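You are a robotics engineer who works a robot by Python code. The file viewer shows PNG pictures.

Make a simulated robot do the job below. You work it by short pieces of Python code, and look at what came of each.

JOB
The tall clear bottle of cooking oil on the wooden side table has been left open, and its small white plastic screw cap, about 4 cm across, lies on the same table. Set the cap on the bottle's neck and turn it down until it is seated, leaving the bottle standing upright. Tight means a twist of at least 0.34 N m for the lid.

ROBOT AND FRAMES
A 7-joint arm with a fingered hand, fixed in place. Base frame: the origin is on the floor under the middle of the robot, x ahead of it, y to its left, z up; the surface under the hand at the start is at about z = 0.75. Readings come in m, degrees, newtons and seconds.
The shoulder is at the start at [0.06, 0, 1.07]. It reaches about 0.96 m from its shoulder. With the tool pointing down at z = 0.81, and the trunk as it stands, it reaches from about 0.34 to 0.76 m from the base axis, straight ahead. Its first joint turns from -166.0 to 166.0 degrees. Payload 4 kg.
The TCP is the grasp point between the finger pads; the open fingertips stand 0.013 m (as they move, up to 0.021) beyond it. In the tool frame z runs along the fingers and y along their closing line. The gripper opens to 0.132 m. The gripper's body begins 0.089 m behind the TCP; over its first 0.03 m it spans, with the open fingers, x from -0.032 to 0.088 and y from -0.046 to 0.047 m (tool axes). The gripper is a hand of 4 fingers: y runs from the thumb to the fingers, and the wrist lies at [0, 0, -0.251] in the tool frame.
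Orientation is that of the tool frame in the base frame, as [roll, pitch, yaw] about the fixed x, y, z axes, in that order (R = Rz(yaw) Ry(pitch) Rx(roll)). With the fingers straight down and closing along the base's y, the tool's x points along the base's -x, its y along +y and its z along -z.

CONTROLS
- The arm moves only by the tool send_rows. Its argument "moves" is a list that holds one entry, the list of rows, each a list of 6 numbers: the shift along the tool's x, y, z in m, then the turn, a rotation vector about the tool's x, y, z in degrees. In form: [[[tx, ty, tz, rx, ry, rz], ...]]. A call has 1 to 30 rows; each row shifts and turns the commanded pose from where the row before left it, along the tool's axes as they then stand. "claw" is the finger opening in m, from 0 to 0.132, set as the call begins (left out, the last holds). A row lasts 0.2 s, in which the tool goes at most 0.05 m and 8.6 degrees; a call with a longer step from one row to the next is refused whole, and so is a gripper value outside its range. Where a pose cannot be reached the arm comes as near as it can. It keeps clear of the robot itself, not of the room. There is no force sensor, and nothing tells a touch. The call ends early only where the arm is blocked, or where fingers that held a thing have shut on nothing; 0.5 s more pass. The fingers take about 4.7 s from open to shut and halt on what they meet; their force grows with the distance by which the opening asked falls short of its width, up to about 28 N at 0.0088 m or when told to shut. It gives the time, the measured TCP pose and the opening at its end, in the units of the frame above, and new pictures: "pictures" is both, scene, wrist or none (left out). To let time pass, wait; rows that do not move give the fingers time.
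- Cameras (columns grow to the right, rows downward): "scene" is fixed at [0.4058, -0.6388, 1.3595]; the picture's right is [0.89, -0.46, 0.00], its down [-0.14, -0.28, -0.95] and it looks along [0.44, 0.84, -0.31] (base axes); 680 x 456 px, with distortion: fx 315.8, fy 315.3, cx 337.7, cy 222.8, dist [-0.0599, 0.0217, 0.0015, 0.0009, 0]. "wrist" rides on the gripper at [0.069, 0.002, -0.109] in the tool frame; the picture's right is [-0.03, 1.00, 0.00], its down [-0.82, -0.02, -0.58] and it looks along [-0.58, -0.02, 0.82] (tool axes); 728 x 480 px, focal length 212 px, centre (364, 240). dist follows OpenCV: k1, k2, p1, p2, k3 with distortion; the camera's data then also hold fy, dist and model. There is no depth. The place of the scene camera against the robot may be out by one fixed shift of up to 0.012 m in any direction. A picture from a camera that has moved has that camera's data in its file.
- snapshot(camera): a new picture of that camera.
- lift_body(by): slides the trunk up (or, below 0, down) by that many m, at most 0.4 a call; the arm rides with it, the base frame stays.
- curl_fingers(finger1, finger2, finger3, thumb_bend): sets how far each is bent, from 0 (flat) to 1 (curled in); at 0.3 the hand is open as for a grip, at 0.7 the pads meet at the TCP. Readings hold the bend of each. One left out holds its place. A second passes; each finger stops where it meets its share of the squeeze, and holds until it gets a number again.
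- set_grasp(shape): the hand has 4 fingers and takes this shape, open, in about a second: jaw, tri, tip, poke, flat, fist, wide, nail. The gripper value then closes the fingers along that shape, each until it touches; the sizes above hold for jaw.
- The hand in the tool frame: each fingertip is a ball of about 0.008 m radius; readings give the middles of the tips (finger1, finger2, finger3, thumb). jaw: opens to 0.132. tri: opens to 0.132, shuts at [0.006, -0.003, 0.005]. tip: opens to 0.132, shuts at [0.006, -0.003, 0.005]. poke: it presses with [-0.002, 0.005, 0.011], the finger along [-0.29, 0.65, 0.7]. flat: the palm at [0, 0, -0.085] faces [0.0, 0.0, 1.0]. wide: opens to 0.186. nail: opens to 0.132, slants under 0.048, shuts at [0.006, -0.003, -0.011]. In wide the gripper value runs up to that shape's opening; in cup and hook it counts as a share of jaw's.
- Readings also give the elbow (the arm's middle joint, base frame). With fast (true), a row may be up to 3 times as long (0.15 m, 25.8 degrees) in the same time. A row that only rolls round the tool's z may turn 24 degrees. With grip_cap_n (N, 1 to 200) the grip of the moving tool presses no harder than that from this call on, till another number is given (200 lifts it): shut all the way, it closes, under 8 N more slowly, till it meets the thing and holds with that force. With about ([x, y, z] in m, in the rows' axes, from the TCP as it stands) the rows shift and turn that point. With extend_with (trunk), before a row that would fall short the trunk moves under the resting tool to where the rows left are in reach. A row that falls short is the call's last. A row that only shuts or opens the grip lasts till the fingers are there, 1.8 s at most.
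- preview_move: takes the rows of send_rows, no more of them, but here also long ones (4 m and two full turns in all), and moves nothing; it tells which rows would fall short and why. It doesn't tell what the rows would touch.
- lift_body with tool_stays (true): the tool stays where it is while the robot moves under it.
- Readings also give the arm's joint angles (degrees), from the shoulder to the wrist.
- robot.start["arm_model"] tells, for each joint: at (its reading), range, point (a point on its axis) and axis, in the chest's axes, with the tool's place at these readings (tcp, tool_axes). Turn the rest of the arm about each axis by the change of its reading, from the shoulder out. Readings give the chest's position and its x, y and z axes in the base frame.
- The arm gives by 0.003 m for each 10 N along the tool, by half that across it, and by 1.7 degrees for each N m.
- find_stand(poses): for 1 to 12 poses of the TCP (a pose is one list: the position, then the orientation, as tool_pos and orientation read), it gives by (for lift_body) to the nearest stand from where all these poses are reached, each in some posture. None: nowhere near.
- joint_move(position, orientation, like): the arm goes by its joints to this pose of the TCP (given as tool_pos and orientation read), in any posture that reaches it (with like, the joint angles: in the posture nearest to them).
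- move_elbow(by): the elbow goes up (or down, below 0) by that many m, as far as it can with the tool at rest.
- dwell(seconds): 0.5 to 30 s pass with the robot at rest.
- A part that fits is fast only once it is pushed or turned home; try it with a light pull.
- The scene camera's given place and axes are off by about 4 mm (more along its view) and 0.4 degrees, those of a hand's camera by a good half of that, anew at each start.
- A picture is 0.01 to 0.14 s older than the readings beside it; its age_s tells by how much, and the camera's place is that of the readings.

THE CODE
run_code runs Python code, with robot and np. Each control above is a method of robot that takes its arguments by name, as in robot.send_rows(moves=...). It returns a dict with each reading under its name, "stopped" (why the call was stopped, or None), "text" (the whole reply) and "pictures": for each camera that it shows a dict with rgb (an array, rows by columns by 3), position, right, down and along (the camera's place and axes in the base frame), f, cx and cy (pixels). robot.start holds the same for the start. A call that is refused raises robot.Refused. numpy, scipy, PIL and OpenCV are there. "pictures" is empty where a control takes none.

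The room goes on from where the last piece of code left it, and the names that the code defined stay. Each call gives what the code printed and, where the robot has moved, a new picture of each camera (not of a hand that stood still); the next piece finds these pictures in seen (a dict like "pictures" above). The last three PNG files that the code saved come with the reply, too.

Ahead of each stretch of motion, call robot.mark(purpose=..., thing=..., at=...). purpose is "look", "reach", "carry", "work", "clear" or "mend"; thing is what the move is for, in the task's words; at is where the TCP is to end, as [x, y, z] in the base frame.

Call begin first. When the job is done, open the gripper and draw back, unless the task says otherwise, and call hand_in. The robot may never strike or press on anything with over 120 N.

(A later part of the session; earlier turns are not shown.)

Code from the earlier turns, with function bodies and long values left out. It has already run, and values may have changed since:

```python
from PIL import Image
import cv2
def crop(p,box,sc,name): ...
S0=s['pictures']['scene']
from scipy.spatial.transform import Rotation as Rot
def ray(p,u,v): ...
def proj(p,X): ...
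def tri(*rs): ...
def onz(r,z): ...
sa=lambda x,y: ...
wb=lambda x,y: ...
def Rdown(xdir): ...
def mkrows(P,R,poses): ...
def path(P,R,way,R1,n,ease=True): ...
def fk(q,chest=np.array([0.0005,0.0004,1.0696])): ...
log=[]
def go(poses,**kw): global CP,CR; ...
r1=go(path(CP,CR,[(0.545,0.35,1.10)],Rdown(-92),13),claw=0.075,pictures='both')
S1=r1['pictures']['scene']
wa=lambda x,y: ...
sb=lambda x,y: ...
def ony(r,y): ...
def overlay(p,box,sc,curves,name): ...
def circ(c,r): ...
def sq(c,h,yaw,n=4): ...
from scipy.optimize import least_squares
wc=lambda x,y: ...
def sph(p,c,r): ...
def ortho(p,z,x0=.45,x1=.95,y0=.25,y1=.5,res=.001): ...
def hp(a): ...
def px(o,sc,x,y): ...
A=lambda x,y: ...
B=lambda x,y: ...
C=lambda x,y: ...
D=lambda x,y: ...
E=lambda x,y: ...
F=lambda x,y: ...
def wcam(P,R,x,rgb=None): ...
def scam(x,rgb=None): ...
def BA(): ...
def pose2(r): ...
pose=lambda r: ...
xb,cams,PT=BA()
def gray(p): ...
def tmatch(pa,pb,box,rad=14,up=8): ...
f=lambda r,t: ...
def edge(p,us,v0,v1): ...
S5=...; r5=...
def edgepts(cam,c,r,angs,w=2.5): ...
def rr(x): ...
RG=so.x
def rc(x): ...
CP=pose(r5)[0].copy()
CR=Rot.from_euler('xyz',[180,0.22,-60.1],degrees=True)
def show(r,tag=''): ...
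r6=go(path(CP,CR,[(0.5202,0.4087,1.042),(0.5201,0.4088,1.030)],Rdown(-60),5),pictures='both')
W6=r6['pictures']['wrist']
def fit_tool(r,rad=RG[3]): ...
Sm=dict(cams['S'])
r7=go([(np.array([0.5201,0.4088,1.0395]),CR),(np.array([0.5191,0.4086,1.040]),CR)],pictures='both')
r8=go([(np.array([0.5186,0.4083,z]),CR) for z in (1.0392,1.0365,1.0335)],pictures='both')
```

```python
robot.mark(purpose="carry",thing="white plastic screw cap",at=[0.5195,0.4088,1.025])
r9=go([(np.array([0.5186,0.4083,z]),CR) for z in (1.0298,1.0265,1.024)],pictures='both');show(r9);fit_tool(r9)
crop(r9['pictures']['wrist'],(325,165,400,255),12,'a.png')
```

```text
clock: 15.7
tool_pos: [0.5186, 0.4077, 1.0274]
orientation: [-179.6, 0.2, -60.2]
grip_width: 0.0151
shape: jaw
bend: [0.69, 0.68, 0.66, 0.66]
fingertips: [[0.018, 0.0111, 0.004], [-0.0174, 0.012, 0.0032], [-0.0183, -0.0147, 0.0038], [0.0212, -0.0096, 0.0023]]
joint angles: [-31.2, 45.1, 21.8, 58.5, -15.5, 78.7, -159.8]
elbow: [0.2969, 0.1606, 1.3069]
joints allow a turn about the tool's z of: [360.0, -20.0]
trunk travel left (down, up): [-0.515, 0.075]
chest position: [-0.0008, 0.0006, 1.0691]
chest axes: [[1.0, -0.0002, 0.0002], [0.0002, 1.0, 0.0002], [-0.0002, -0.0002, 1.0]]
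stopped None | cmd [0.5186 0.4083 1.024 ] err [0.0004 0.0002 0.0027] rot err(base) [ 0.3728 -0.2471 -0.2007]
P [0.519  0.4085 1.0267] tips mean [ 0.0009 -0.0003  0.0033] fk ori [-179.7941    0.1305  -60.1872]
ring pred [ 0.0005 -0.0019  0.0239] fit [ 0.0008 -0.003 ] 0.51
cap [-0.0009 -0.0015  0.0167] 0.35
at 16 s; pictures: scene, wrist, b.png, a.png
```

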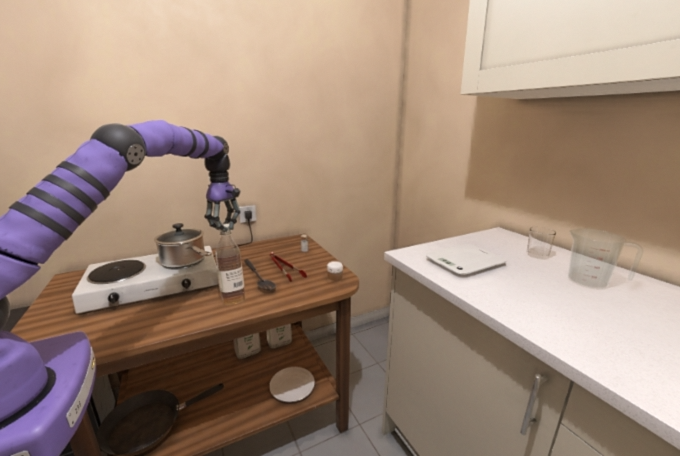

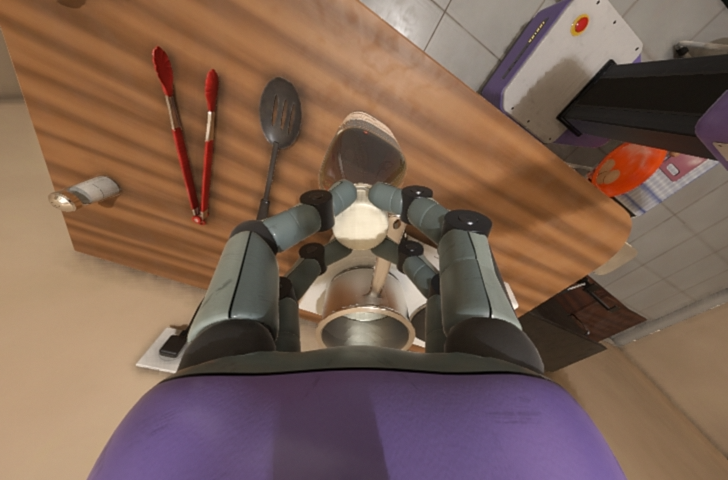

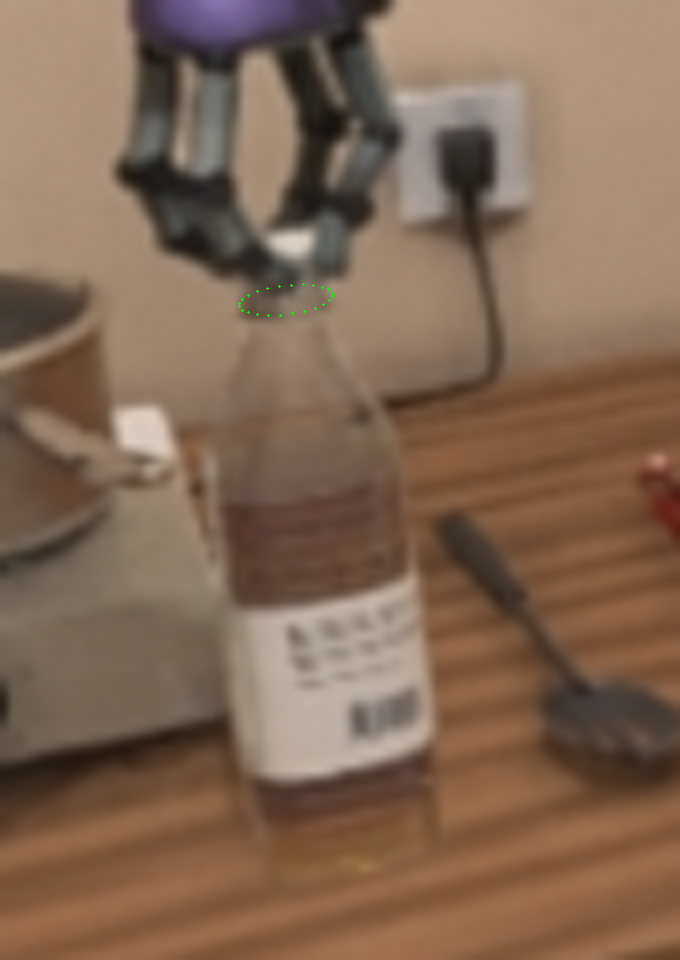

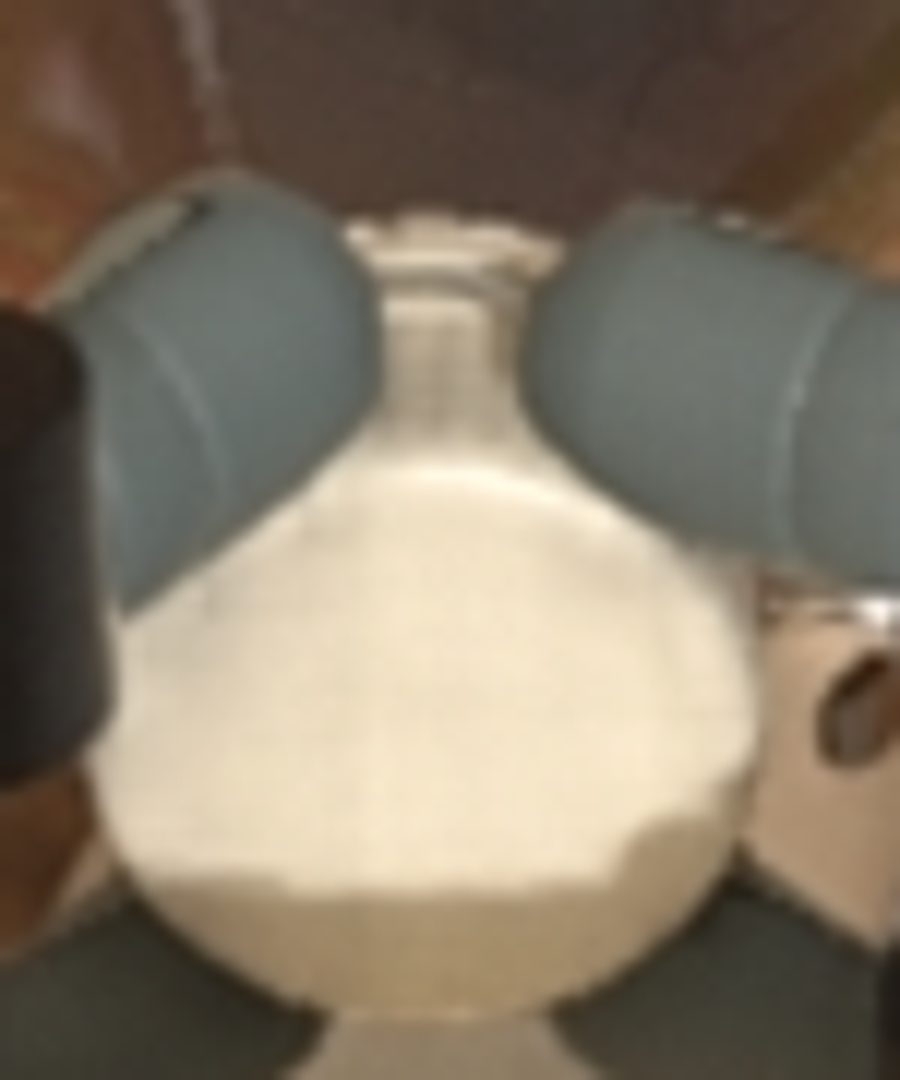

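```python
robot.mark(purpose="work",thing="white plastic screw cap",at=[0.521,0.409,1.023])
off=np.array([-0.0006,-0.0014,0])
def turn(deg,n,dz,dxy=(0,0),off=off):
    c=CP+CR.apply(off);o=[]
    for i in range(1,n+1):
        R=CR*Rot.from_rotvec([0,0,deg*i/n],degrees=True)
        o.append((c+np.array([*dxy,dz])*i/n-R.apply(off),R))
    return o
def label(r): print('barcode shift',tmatch(S5,r['pictures']['scene'],(230,279,244,291),rad=6),'text',tmatch(S5,r['pictures']['scene'],(224,272,240,282),rad=6))
r10=go(turn(180,12,-0.0025),pictures='both');show(r10);label(r10)
```

```text
clock: 18.5
tool_pos: [0.5205, 0.4101, 1.0253]
orientation: [179.7, 0.1, 120.4]
grip_width: 0.015
shape: jaw
bend: [0.69, 0.68, 0.66, 0.66]
fingertips: [[0.018, 0.0111, 0.004], [-0.0174, 0.012, 0.0032], [-0.0183, -0.0147, 0.0038], [0.0212, -0.0096, 0.0023]]
joint angles: [-48.6, 44.8, -14.3, 58.0, 10.1, 77.9, 5.9]
elbow: [0.256, 0.2096, 1.3085]
joints allow a turn about the tool's z of: [180.0, -200.0]
trunk travel left (down, up): [-0.515, 0.075]
chest position: [-0.0, 0.0007, 1.0707]
chest axes: [[1.0, -0.0002, 0.0003], [0.0002, 1.0, 0.0002], [-0.0003, -0.0002, 1.0]]
stopped None | cmd [0.5204 0.4107 1.0215] err [ 0.0006 -0.0001  0.0034] rot err(base) [ 0.0645 -0.3096  0.4003]
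P [0.521  0.4106 1.0249] tips mean [ 0.0009 -0.0003  0.0033] fk ori [179.5981   0.0906 120.3734]
barcode shift (array([-1.125,  0.5  ]), 0.973) text (array([-0.25,  0.  ]), 0.76)
at 18 s; pictures: scene, wrist, a.png, b.png
```

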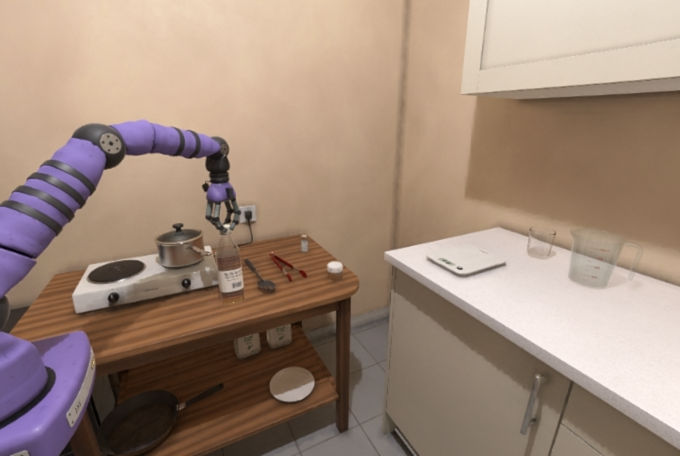

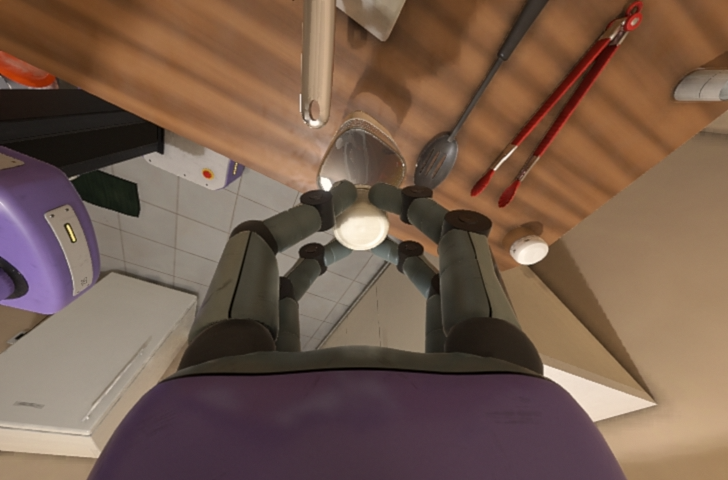

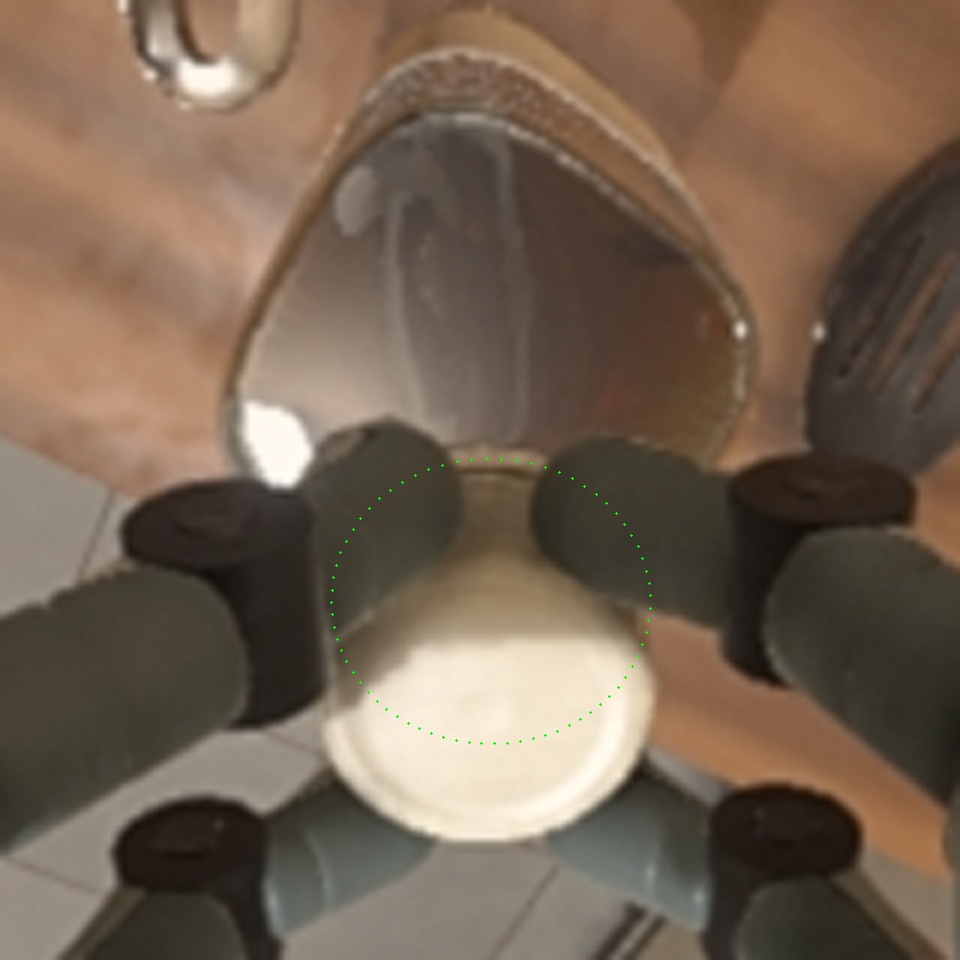

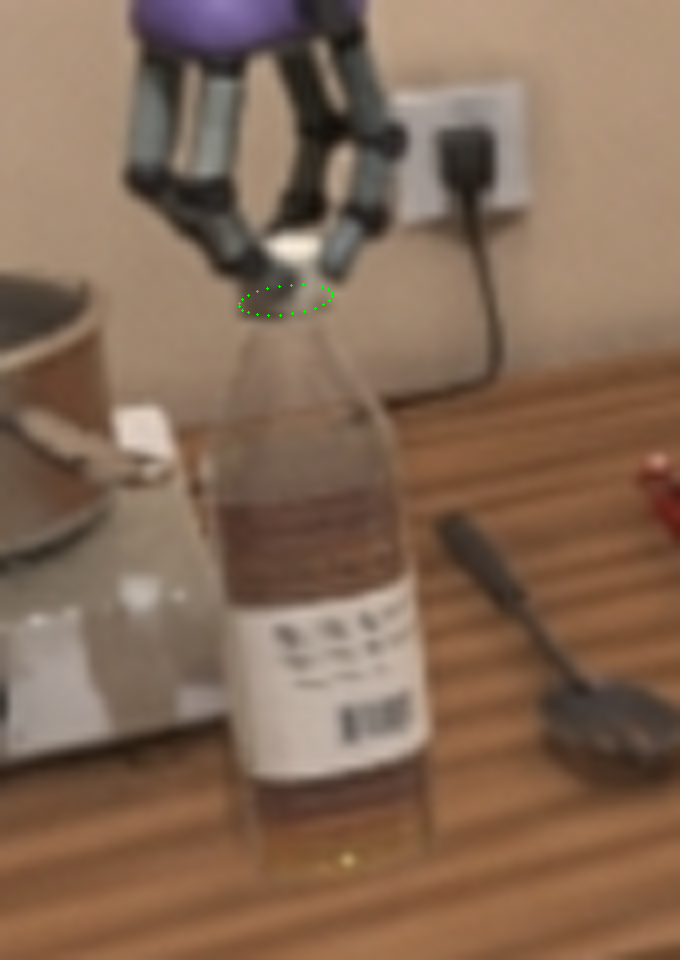

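```python
robot.mark(purpose="work",thing="white plastic screw cap",at=[0.521,0.409,1.024])
def turn2(steps,off=off):
    c=CP+CR.apply(off);o=[];a=0;z=0
    for da,dz in steps:
        a+=da;z+=dz;R=CR*Rot.from_rotvec([0,0,a],degrees=True);o.append((c+[0,0,z]-R.apply(off),R))
    return o
r11=go(turn2([(2,-.003),(5,-.0025),(10,-.0002),(10,-.0001),(10,-.0001),(8,-.0001)]),pictures='both');show(r11);label(r11)
```

```text
clock: 20.0
tool_pos: [0.5216, 0.4104, 1.0238]
orientation: [179.3, -0.1, 75.3]
grip_width: 0.0151
shape: jaw
bend: [0.69, 0.68, 0.66, 0.66]
fingertips: [[0.018, 0.0111, 0.004], [-0.0174, 0.012, 0.0032], [-0.0183, -0.0147, 0.0038], [0.0212, -0.0096, 0.0023]]
joint angles: [-52.6, 46.0, -22.8, 57.7, 15.9, 78.7, 48.0]
elbow: [0.246, 0.2202, 1.301]
joints allow a turn about the tool's z of: [140.0, -240.0]
trunk travel left (down, up): [-0.515, 0.075]
chest position: [-0.0005, 0.0004, 1.0708]
chest axes: [[1.0, -0.0002, 0.0009], [0.0002, 1.0, 0.0004], [-0.0009, -0.0004, 1.0]]
stopped None | cmd [0.521  0.4097 1.0155] err [0.0006 0.0001 0.0088] rot err(base) [-0.0827 -0.7022  0.2994]
P [0.5216 0.4099 1.0243] tips mean [ 0.0009 -0.0003  0.0033] fk ori [179.3092   0.096   75.2242]
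barcode shift (array([-1.25,  0.5 ]), 0.964) text (array([-1.   ,  0.125]), 0.732)
at 20 s; pictures: scene, wrist, a.png, b.png
```

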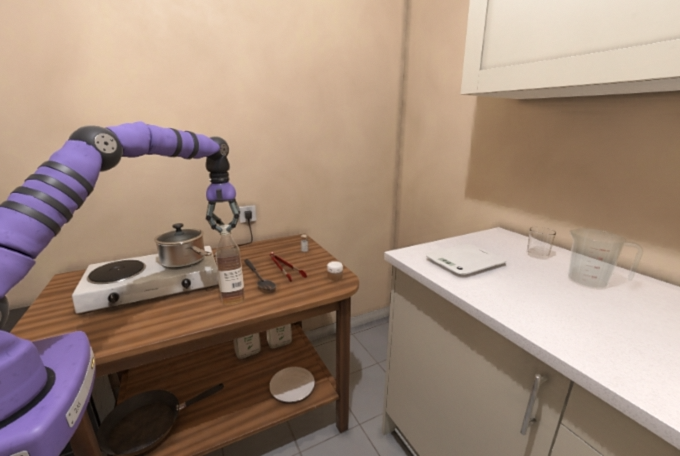

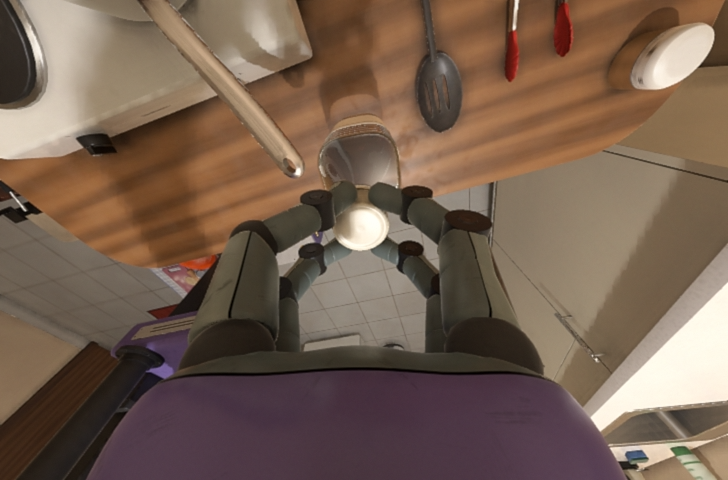

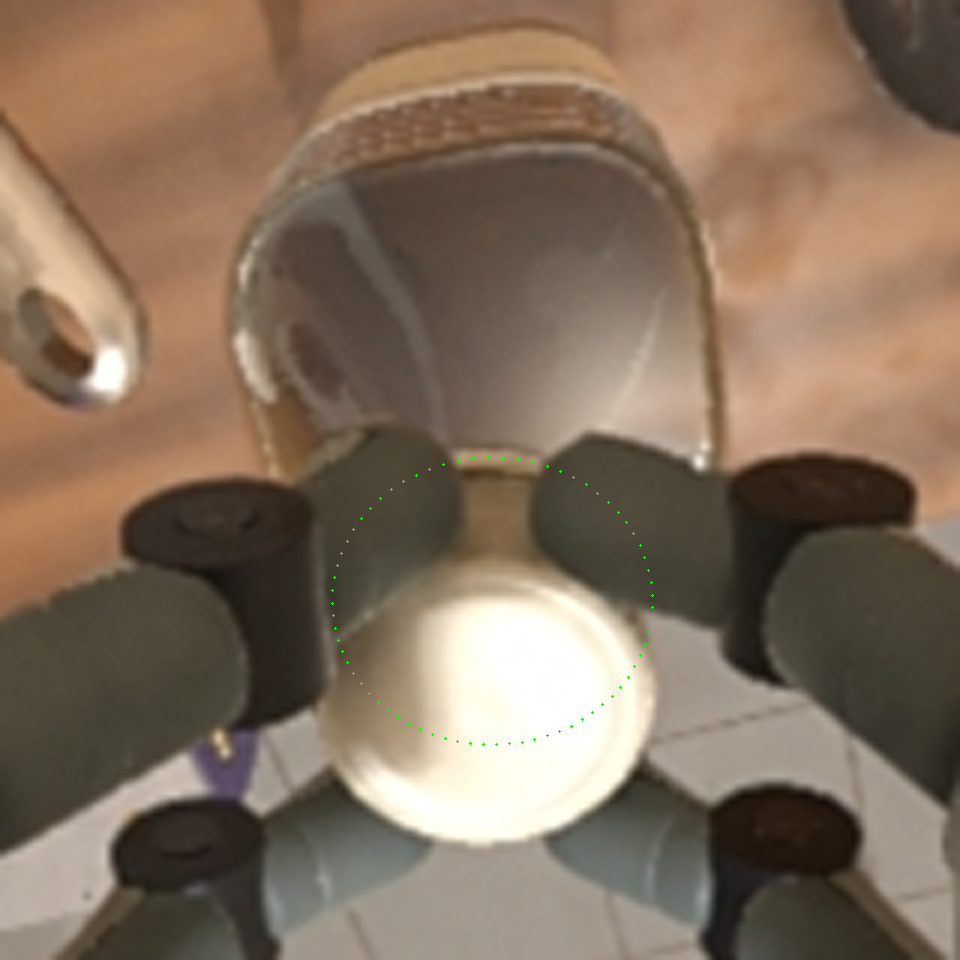

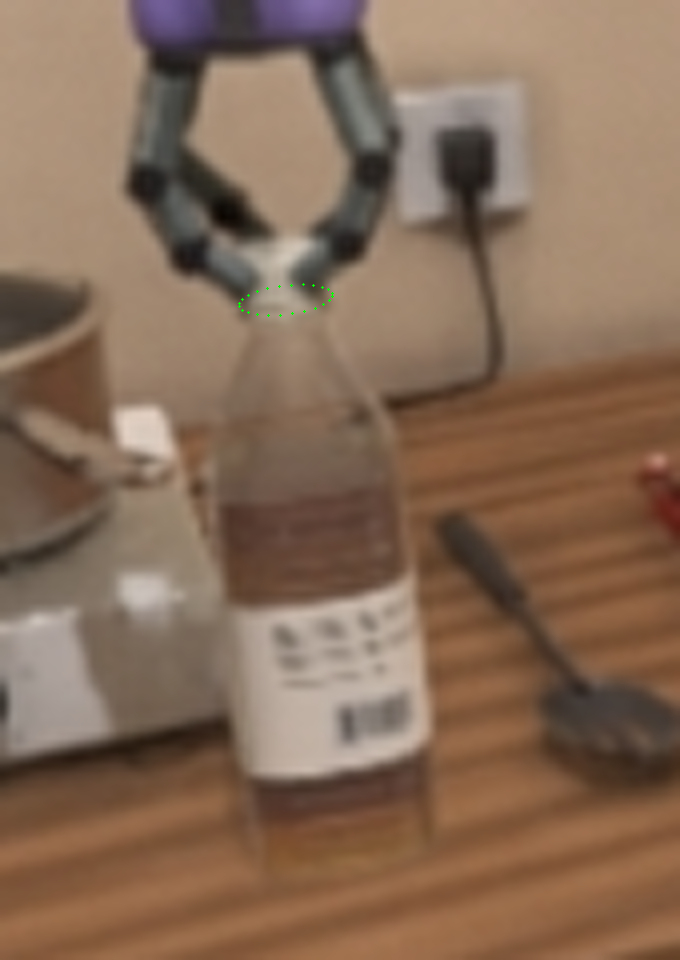

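```python
r12=go(turn2([(10,-.0002)]*7),pictures='both');show(r12);label(r12)
```

```text
clock: 21.8
tool_pos: [0.5188, 0.4078, 1.0242]
orientation: [180.0, -0.1, 5.4]
grip_width: 0.0151
shape: jaw
bend: [0.69, 0.68, 0.66, 0.66]
fingertips: [[0.018, 0.0111, 0.004], [-0.0174, 0.012, 0.0032], [-0.0183, -0.0147, 0.0038], [0.0212, -0.0096, 0.0023]]
joint angles: [-58.6, 48.3, -36.9, 58.3, 26.9, 80.9, 111.9]
elbow: [0.2306, 0.2415, 1.2955]
joints allow a turn about the tool's z of: [70.0, -310.0]
trunk travel left (down, up): [-0.515, 0.075]
chest position: [-0.0005, 0.0002, 1.0702]
chest axes: [[1.0, -0.0002, 0.0009], [0.0002, 1.0, 0.0006], [-0.0009, -0.0006, 1.0]]
stopped None | cmd [0.5202 0.4082 1.0141] err [-0.0007 -0.0003  0.0098] rot err(base) [ 0.0091 -0.0996  0.4   ]
P [0.5195 0.4079 1.0239] tips mean [ 0.0009 -0.0003  0.0033] fk ori [179.9059  -0.0261   5.5564]
barcode shift (array([-3.5  ,  1.625]), 0.547) text (array([-1.75,  0.25]), 0.448)
at 22 s; pictures: scene, wrist, a.png, b.png
```

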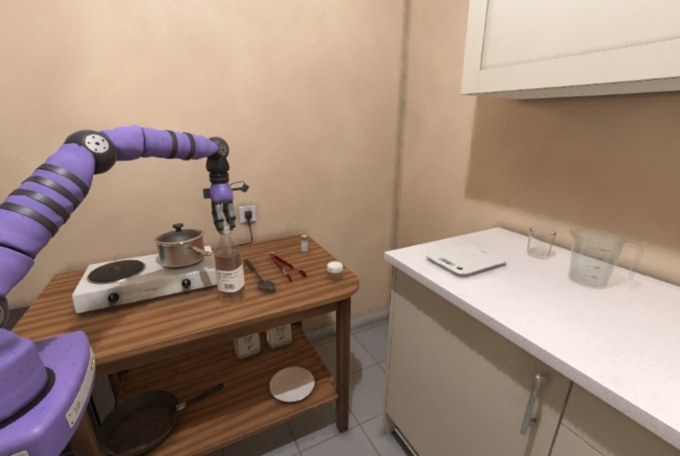

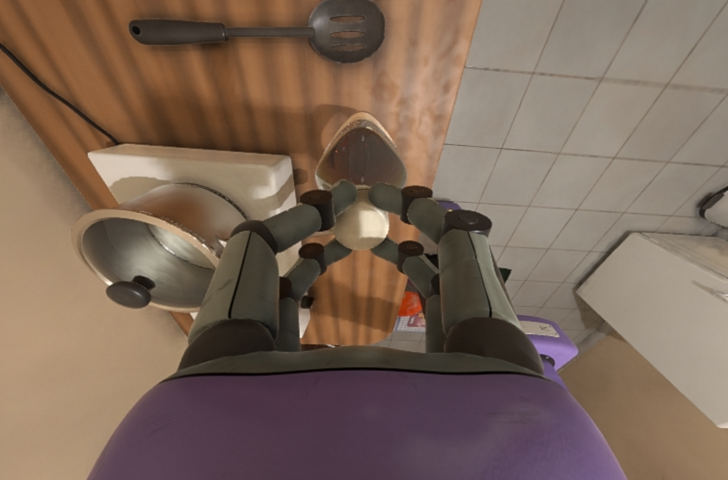

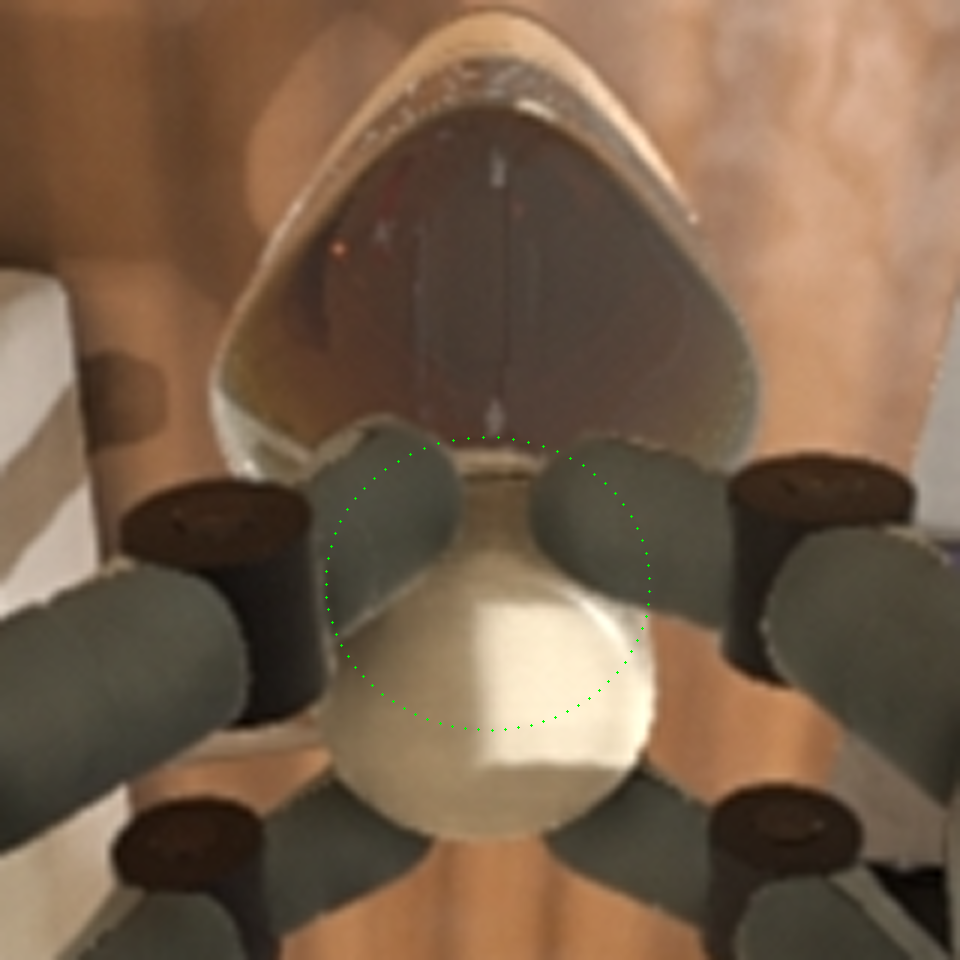

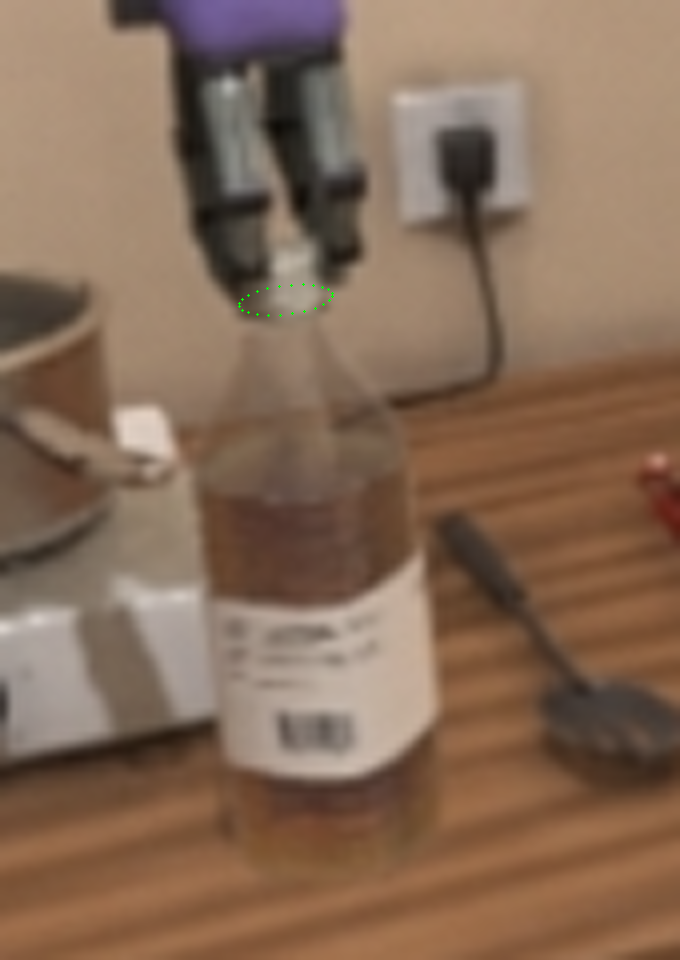

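```python
def topview(r,z,half=.06,res=.0003,toolframe=False):
    P,R=pose(r);c=wcam(P,R,xb[:6],r['pictures']['wrist']['rgb'])
    im=ortho(c,z,.521-half,.521+half-1e-6,.4091-half,.4091+half-1e-6,res)[::-1].copy()
    return im
def draw(im,cur,half=.06,res=.0003,col=(0,255,0)):
    for p in cur: cv2.circle(im,(int((p[0]-.521+half)/res),int((.4091+half-p[1])/res)),1,col,-1)
    return im
ims=[draw(topview(r,.918),sq((.521,.4091,0),.0385,y,3.5)) for r,y in((r1,0),(r5,0),(r9,0),(r10,-5),(r11,-6),(r12,-41))]
Image.fromarray(np.vstack([np.hstack(ims[:3]),np.hstack(ims[3:])])).save('a.png')
ims=[cv2.resize(np.asarray(r['pictures']['scene']['rgb'])[220:312,208:252],None,fx=8,fy=8,interpolation=cv2.INTER_CUBIC) for r in (r9,r11,r12)]
Image.fromarray(np.hstack(ims)).save('b.png')
for cp,cr,r in log[4:]:
    Rf=fk(r['joint angles'])[1];print(r['clock'],(pose(r)[1]*cr.inv()).as_rotvec(degrees=True),(Rf*cr.inv()).as_rotvec(degrees=True),pose(r)[0]-cp)
```

```text
11.6 [ 0.2599  0.1498 -0.1   ] [ 0.2862  0.1022 -0.1043] [-0.0002 -0.0019  0.0019]
13.1 [ 0.3728 -0.2471 -0.2007] [ 0.2262 -0.2288 -0.2489] [0.0003 0.0008 0.0085]
13.8 [-0.0737 -0.2731 -0.1997] [ 0.0696 -0.2648 -0.1895] [ 0.0015 -0.      0.0001]
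14.7 [ 0.0132 -0.2232 -0.0998] [-0.0558 -0.1786 -0.0558] [ 0.0009  0.0005 -0.0003]
15.7 [ 0.3728 -0.2471 -0.2007] [ 0.2158 -0.1134 -0.1874] [0.0004 0.0002 0.0027]
18.5 [ 0.0645 -0.3096  0.4003] [ 0.1237 -0.393   0.3737] [ 0.0006 -0.0001  0.0034]
20.0 [-0.0827 -0.7022  0.2994] [-0.2703 -0.643   0.2248] [0.0006 0.0001 0.0088]
21.8 [ 0.0091 -0.0996  0.4   ] [-0.0913 -0.0347  0.5564] [-0.0007 -0.0003  0.0098]
at 22 s; pictures: a.png, b.png
```

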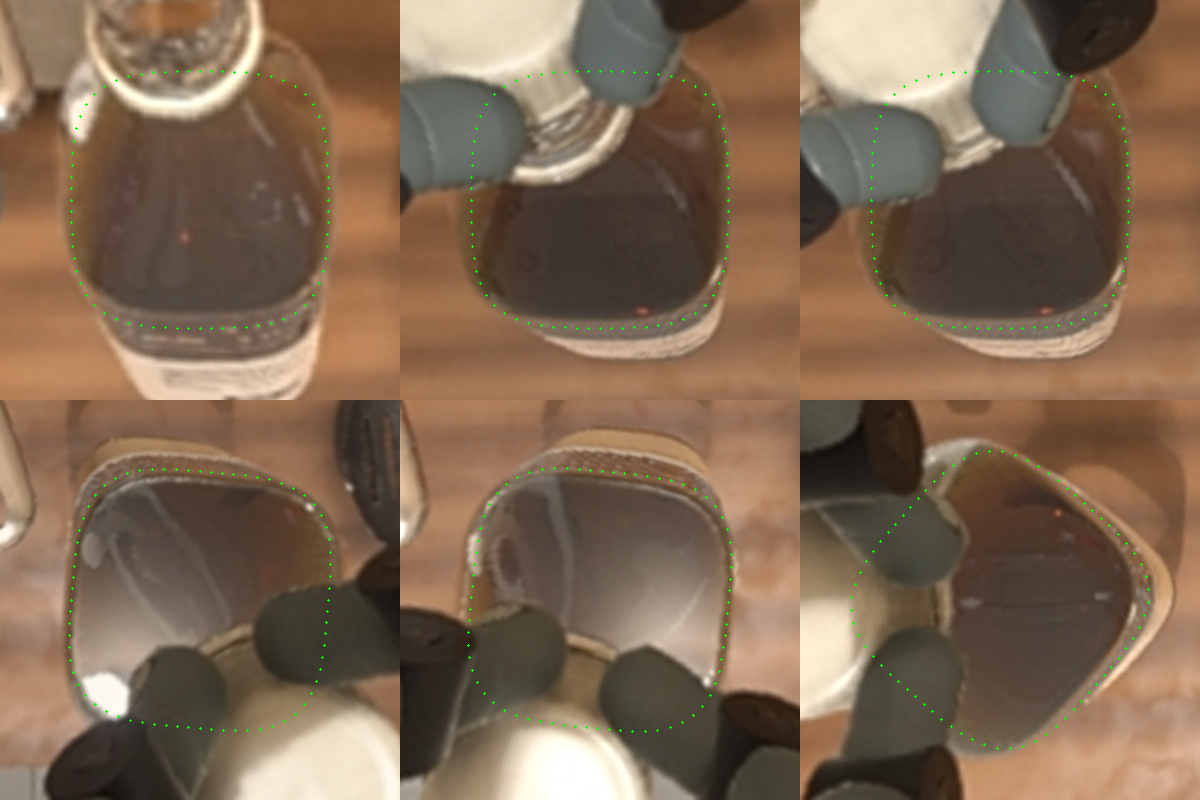

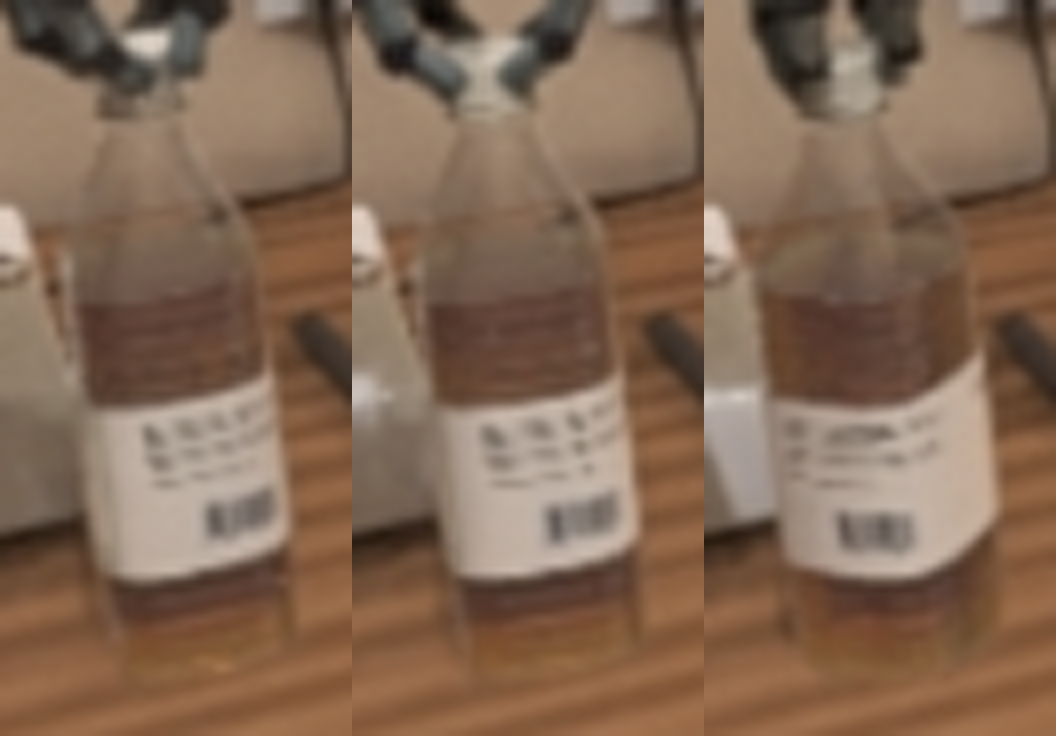

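```python
robot.mark(purpose="work",thing="white plastic screw cap",at=[0.521,0.408,1.023])
ps=turn2([(1,-.0042),(2,-.004),(5,0),(6,0),(6,0),(5,0)])
ps=[(p+[0.001*min(1,(i+1)/2),0,0],R) for i,(p,R) in enumerate(ps)]
r13=go(ps,pictures='both');show(r13)
ims=[cv2.resize(np.asarray(r['pictures']['wrist']['rgb'])[100:270,305:420],None,fx=5,fy=5,interpolation=cv2.INTER_CUBIC) for r in (r12,r13)]
Image.fromarray(np.hstack(ims)).save('a.png')
ims=[draw(topview(r13,.918),sq((.521,.4091,0),.0385,y,3.5)) for y in(-41,-53,-66)]
Image.fromarray(np.hstack(ims)).save('c.png')
```

```text
clock: 23.3
tool_pos: [0.5194, 0.4054, 1.0233]
orientation: [-179.7, -0.2, -18.6]
grip_width: 0.0159
shape: jaw
bend: [0.69, 0.69, 0.66, 0.66]
fingertips: [[0.0174, 0.0114, 0.0031], [-0.0178, 0.0123, 0.0038], [-0.0179, -0.0156, 0.0046], [0.0212, -0.0096, 0.0023]]
joint angles: [-61.0, 49.7, -43.2, 58.8, 31.9, 81.8, 133.3]
elbow: [0.2277, 0.2482, 1.2889]
joints allow a turn about the tool's z of: [40.0, -340.0]
trunk travel left (down, up): [-0.515, 0.075]
chest position: [-0.0005, -0.0014, 1.0701]
chest axes: [[1.0, -0.0002, 0.0018], [0.0002, 1.0, 0.0014], [-0.0018, -0.0014, 1.0]]
stopped None | cmd [0.5206 0.408  1.0059] err [-0.0003 -0.003   0.0169] rot err(base) [ 0.217  -0.2879  1.4005]
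P [0.5203 0.405  1.0228] tips mean [ 0.0007 -0.0004  0.0034] fk ori [-179.8535   -0.0394  -18.5708]
at 23 s; pictures: scene, wrist, b.png, a.png, c.png
```

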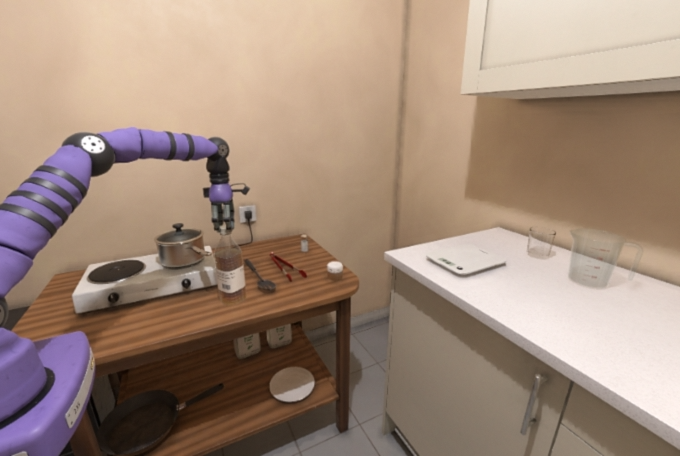

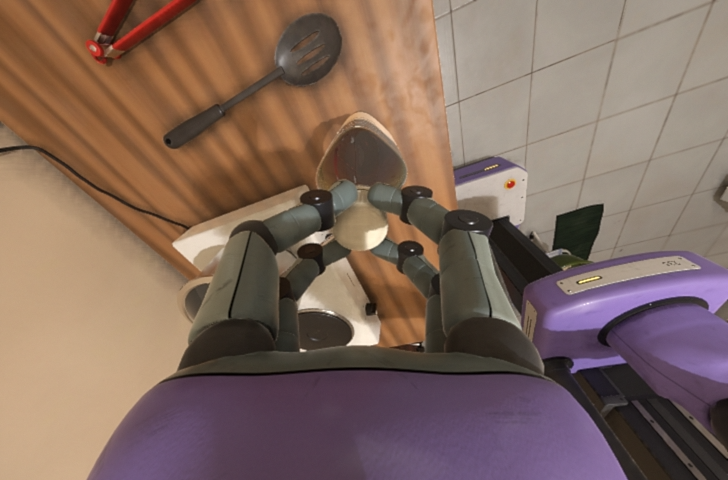

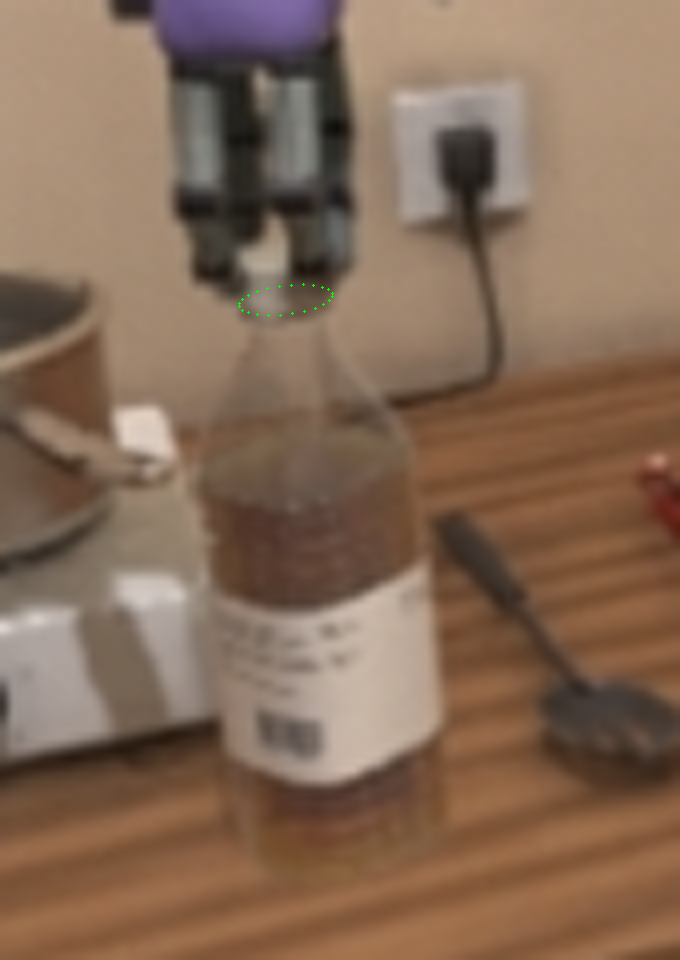

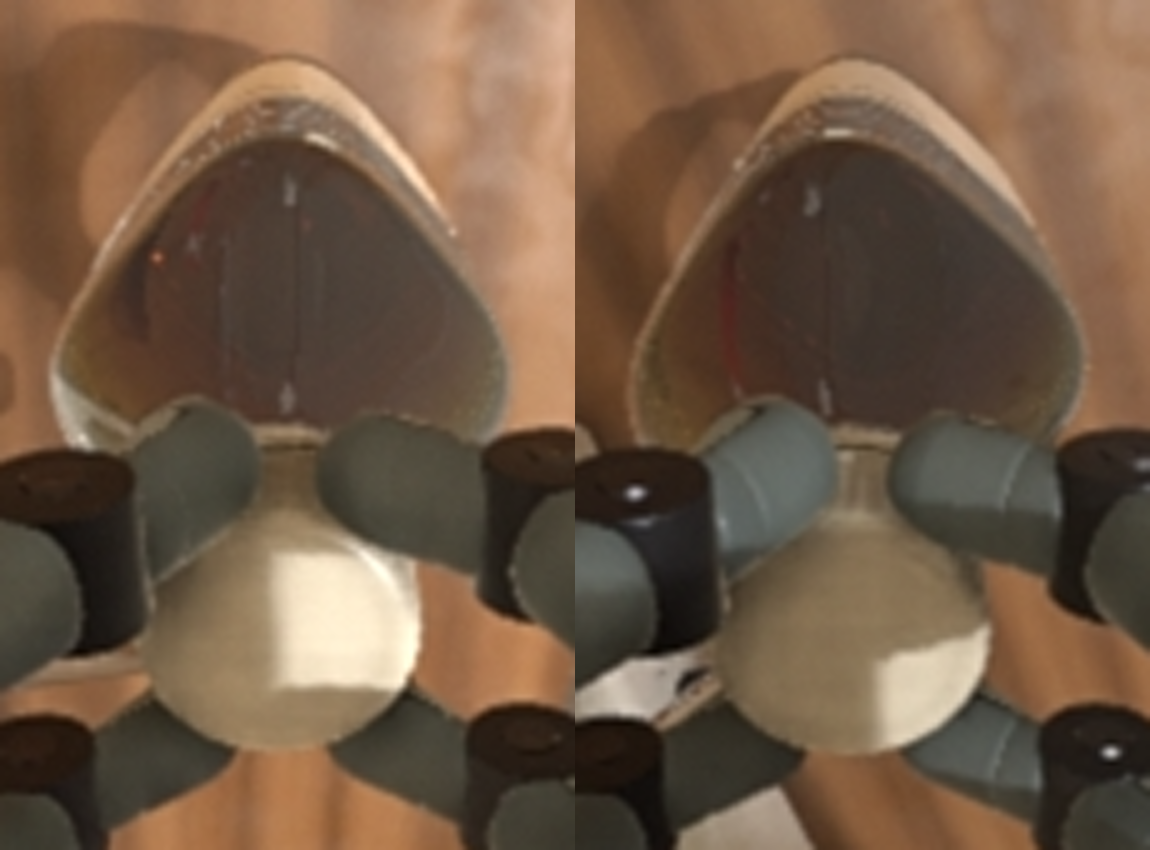

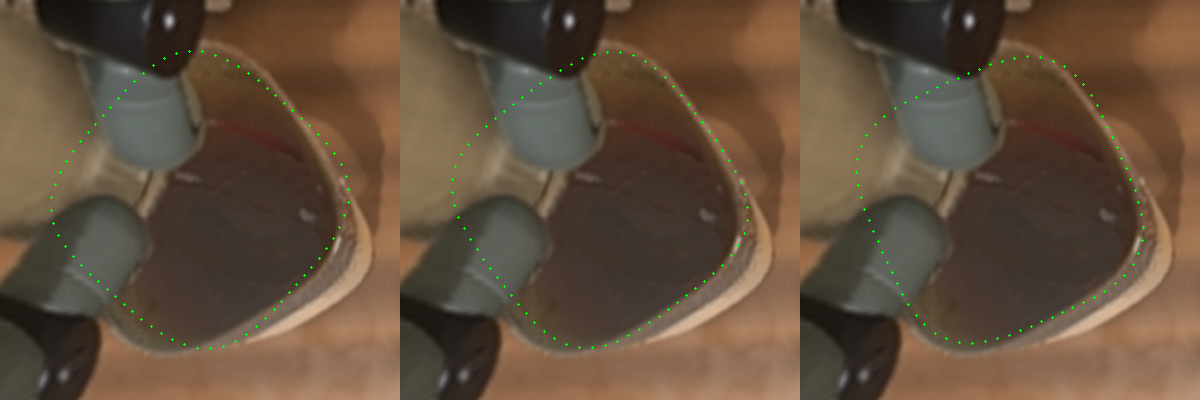

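```python
robot.mark(purpose="mend",thing="bottle of cooking oil",at=[0.521,0.409,1.025])
r14=go(turn2([(0,.008),(-.5,.008),(-.5,.004),(-7,0),(-13,0),(-14,0),(-13,0),(-8,-.0005),(0,-.0015)]),pictures='both');show(r14);label(r14)
ims=[cv2.resize(np.asarray(r['pictures']['wrist']['rgb'])[100:270,305:420],None,fx=4,fy=4,interpolation=cv2.INTER_CUBIC) for r in (r12,r13,r14)]
Image.fromarray(np.hstack(ims)).save('a.png')
ims=[draw(topview(r,.918),sq((.521,.4091,0),.0385,y,3.5)) for r,y in((r13,-57),(r14,-2))]
Image.fromarray(np.hstack(ims)).save('c.png')
```

```text
clock: 25.5
tool_pos: [0.5213, 0.408, 1.0233]
orientation: [179.8, 0.1, 36.1]
grip_width: 0.0152
shape: jaw
bend: [0.69, 0.69, 0.66, 0.66]
fingertips: [[0.0177, 0.0112, 0.0032], [-0.0174, 0.0112, 0.0032], [-0.0177, -0.0151, 0.0047], [0.0212, -0.0096, 0.0023]]
joint angles: [-56.2, 47.2, -31.5, 58.0, 22.7, 80.2, 83.4]
elbow: [0.2372, 0.2301, 1.2981]
joints allow a turn about the tool's z of: [100.0, -280.0]
trunk travel left (down, up): [-0.515, 0.075]
chest position: [-0.0006, 0.0005, 1.0686]
chest axes: [[1.0, -0.0002, -0.0002], [0.0002, 1.0, -0.0002], [0.0002, 0.0002, 1.0]]
stopped None | cmd [0.5218 0.4087 1.0239] err [-0.0003 -0.0011 -0.0007] rot err(base) [-0.2205 -0.0368  0.1002]
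P [0.5215 0.4077 1.0232] tips mean [ 0.001  -0.0006  0.0034] fk ori [179.8131   0.0332  36.1067]
barcode shift (array([-0.75,  0.5 ]), 0.976) text (array([0.25, 0.  ]), 0.775)
at 26 s; pictures: scene, wrist, b.png, a.png, c.png
```

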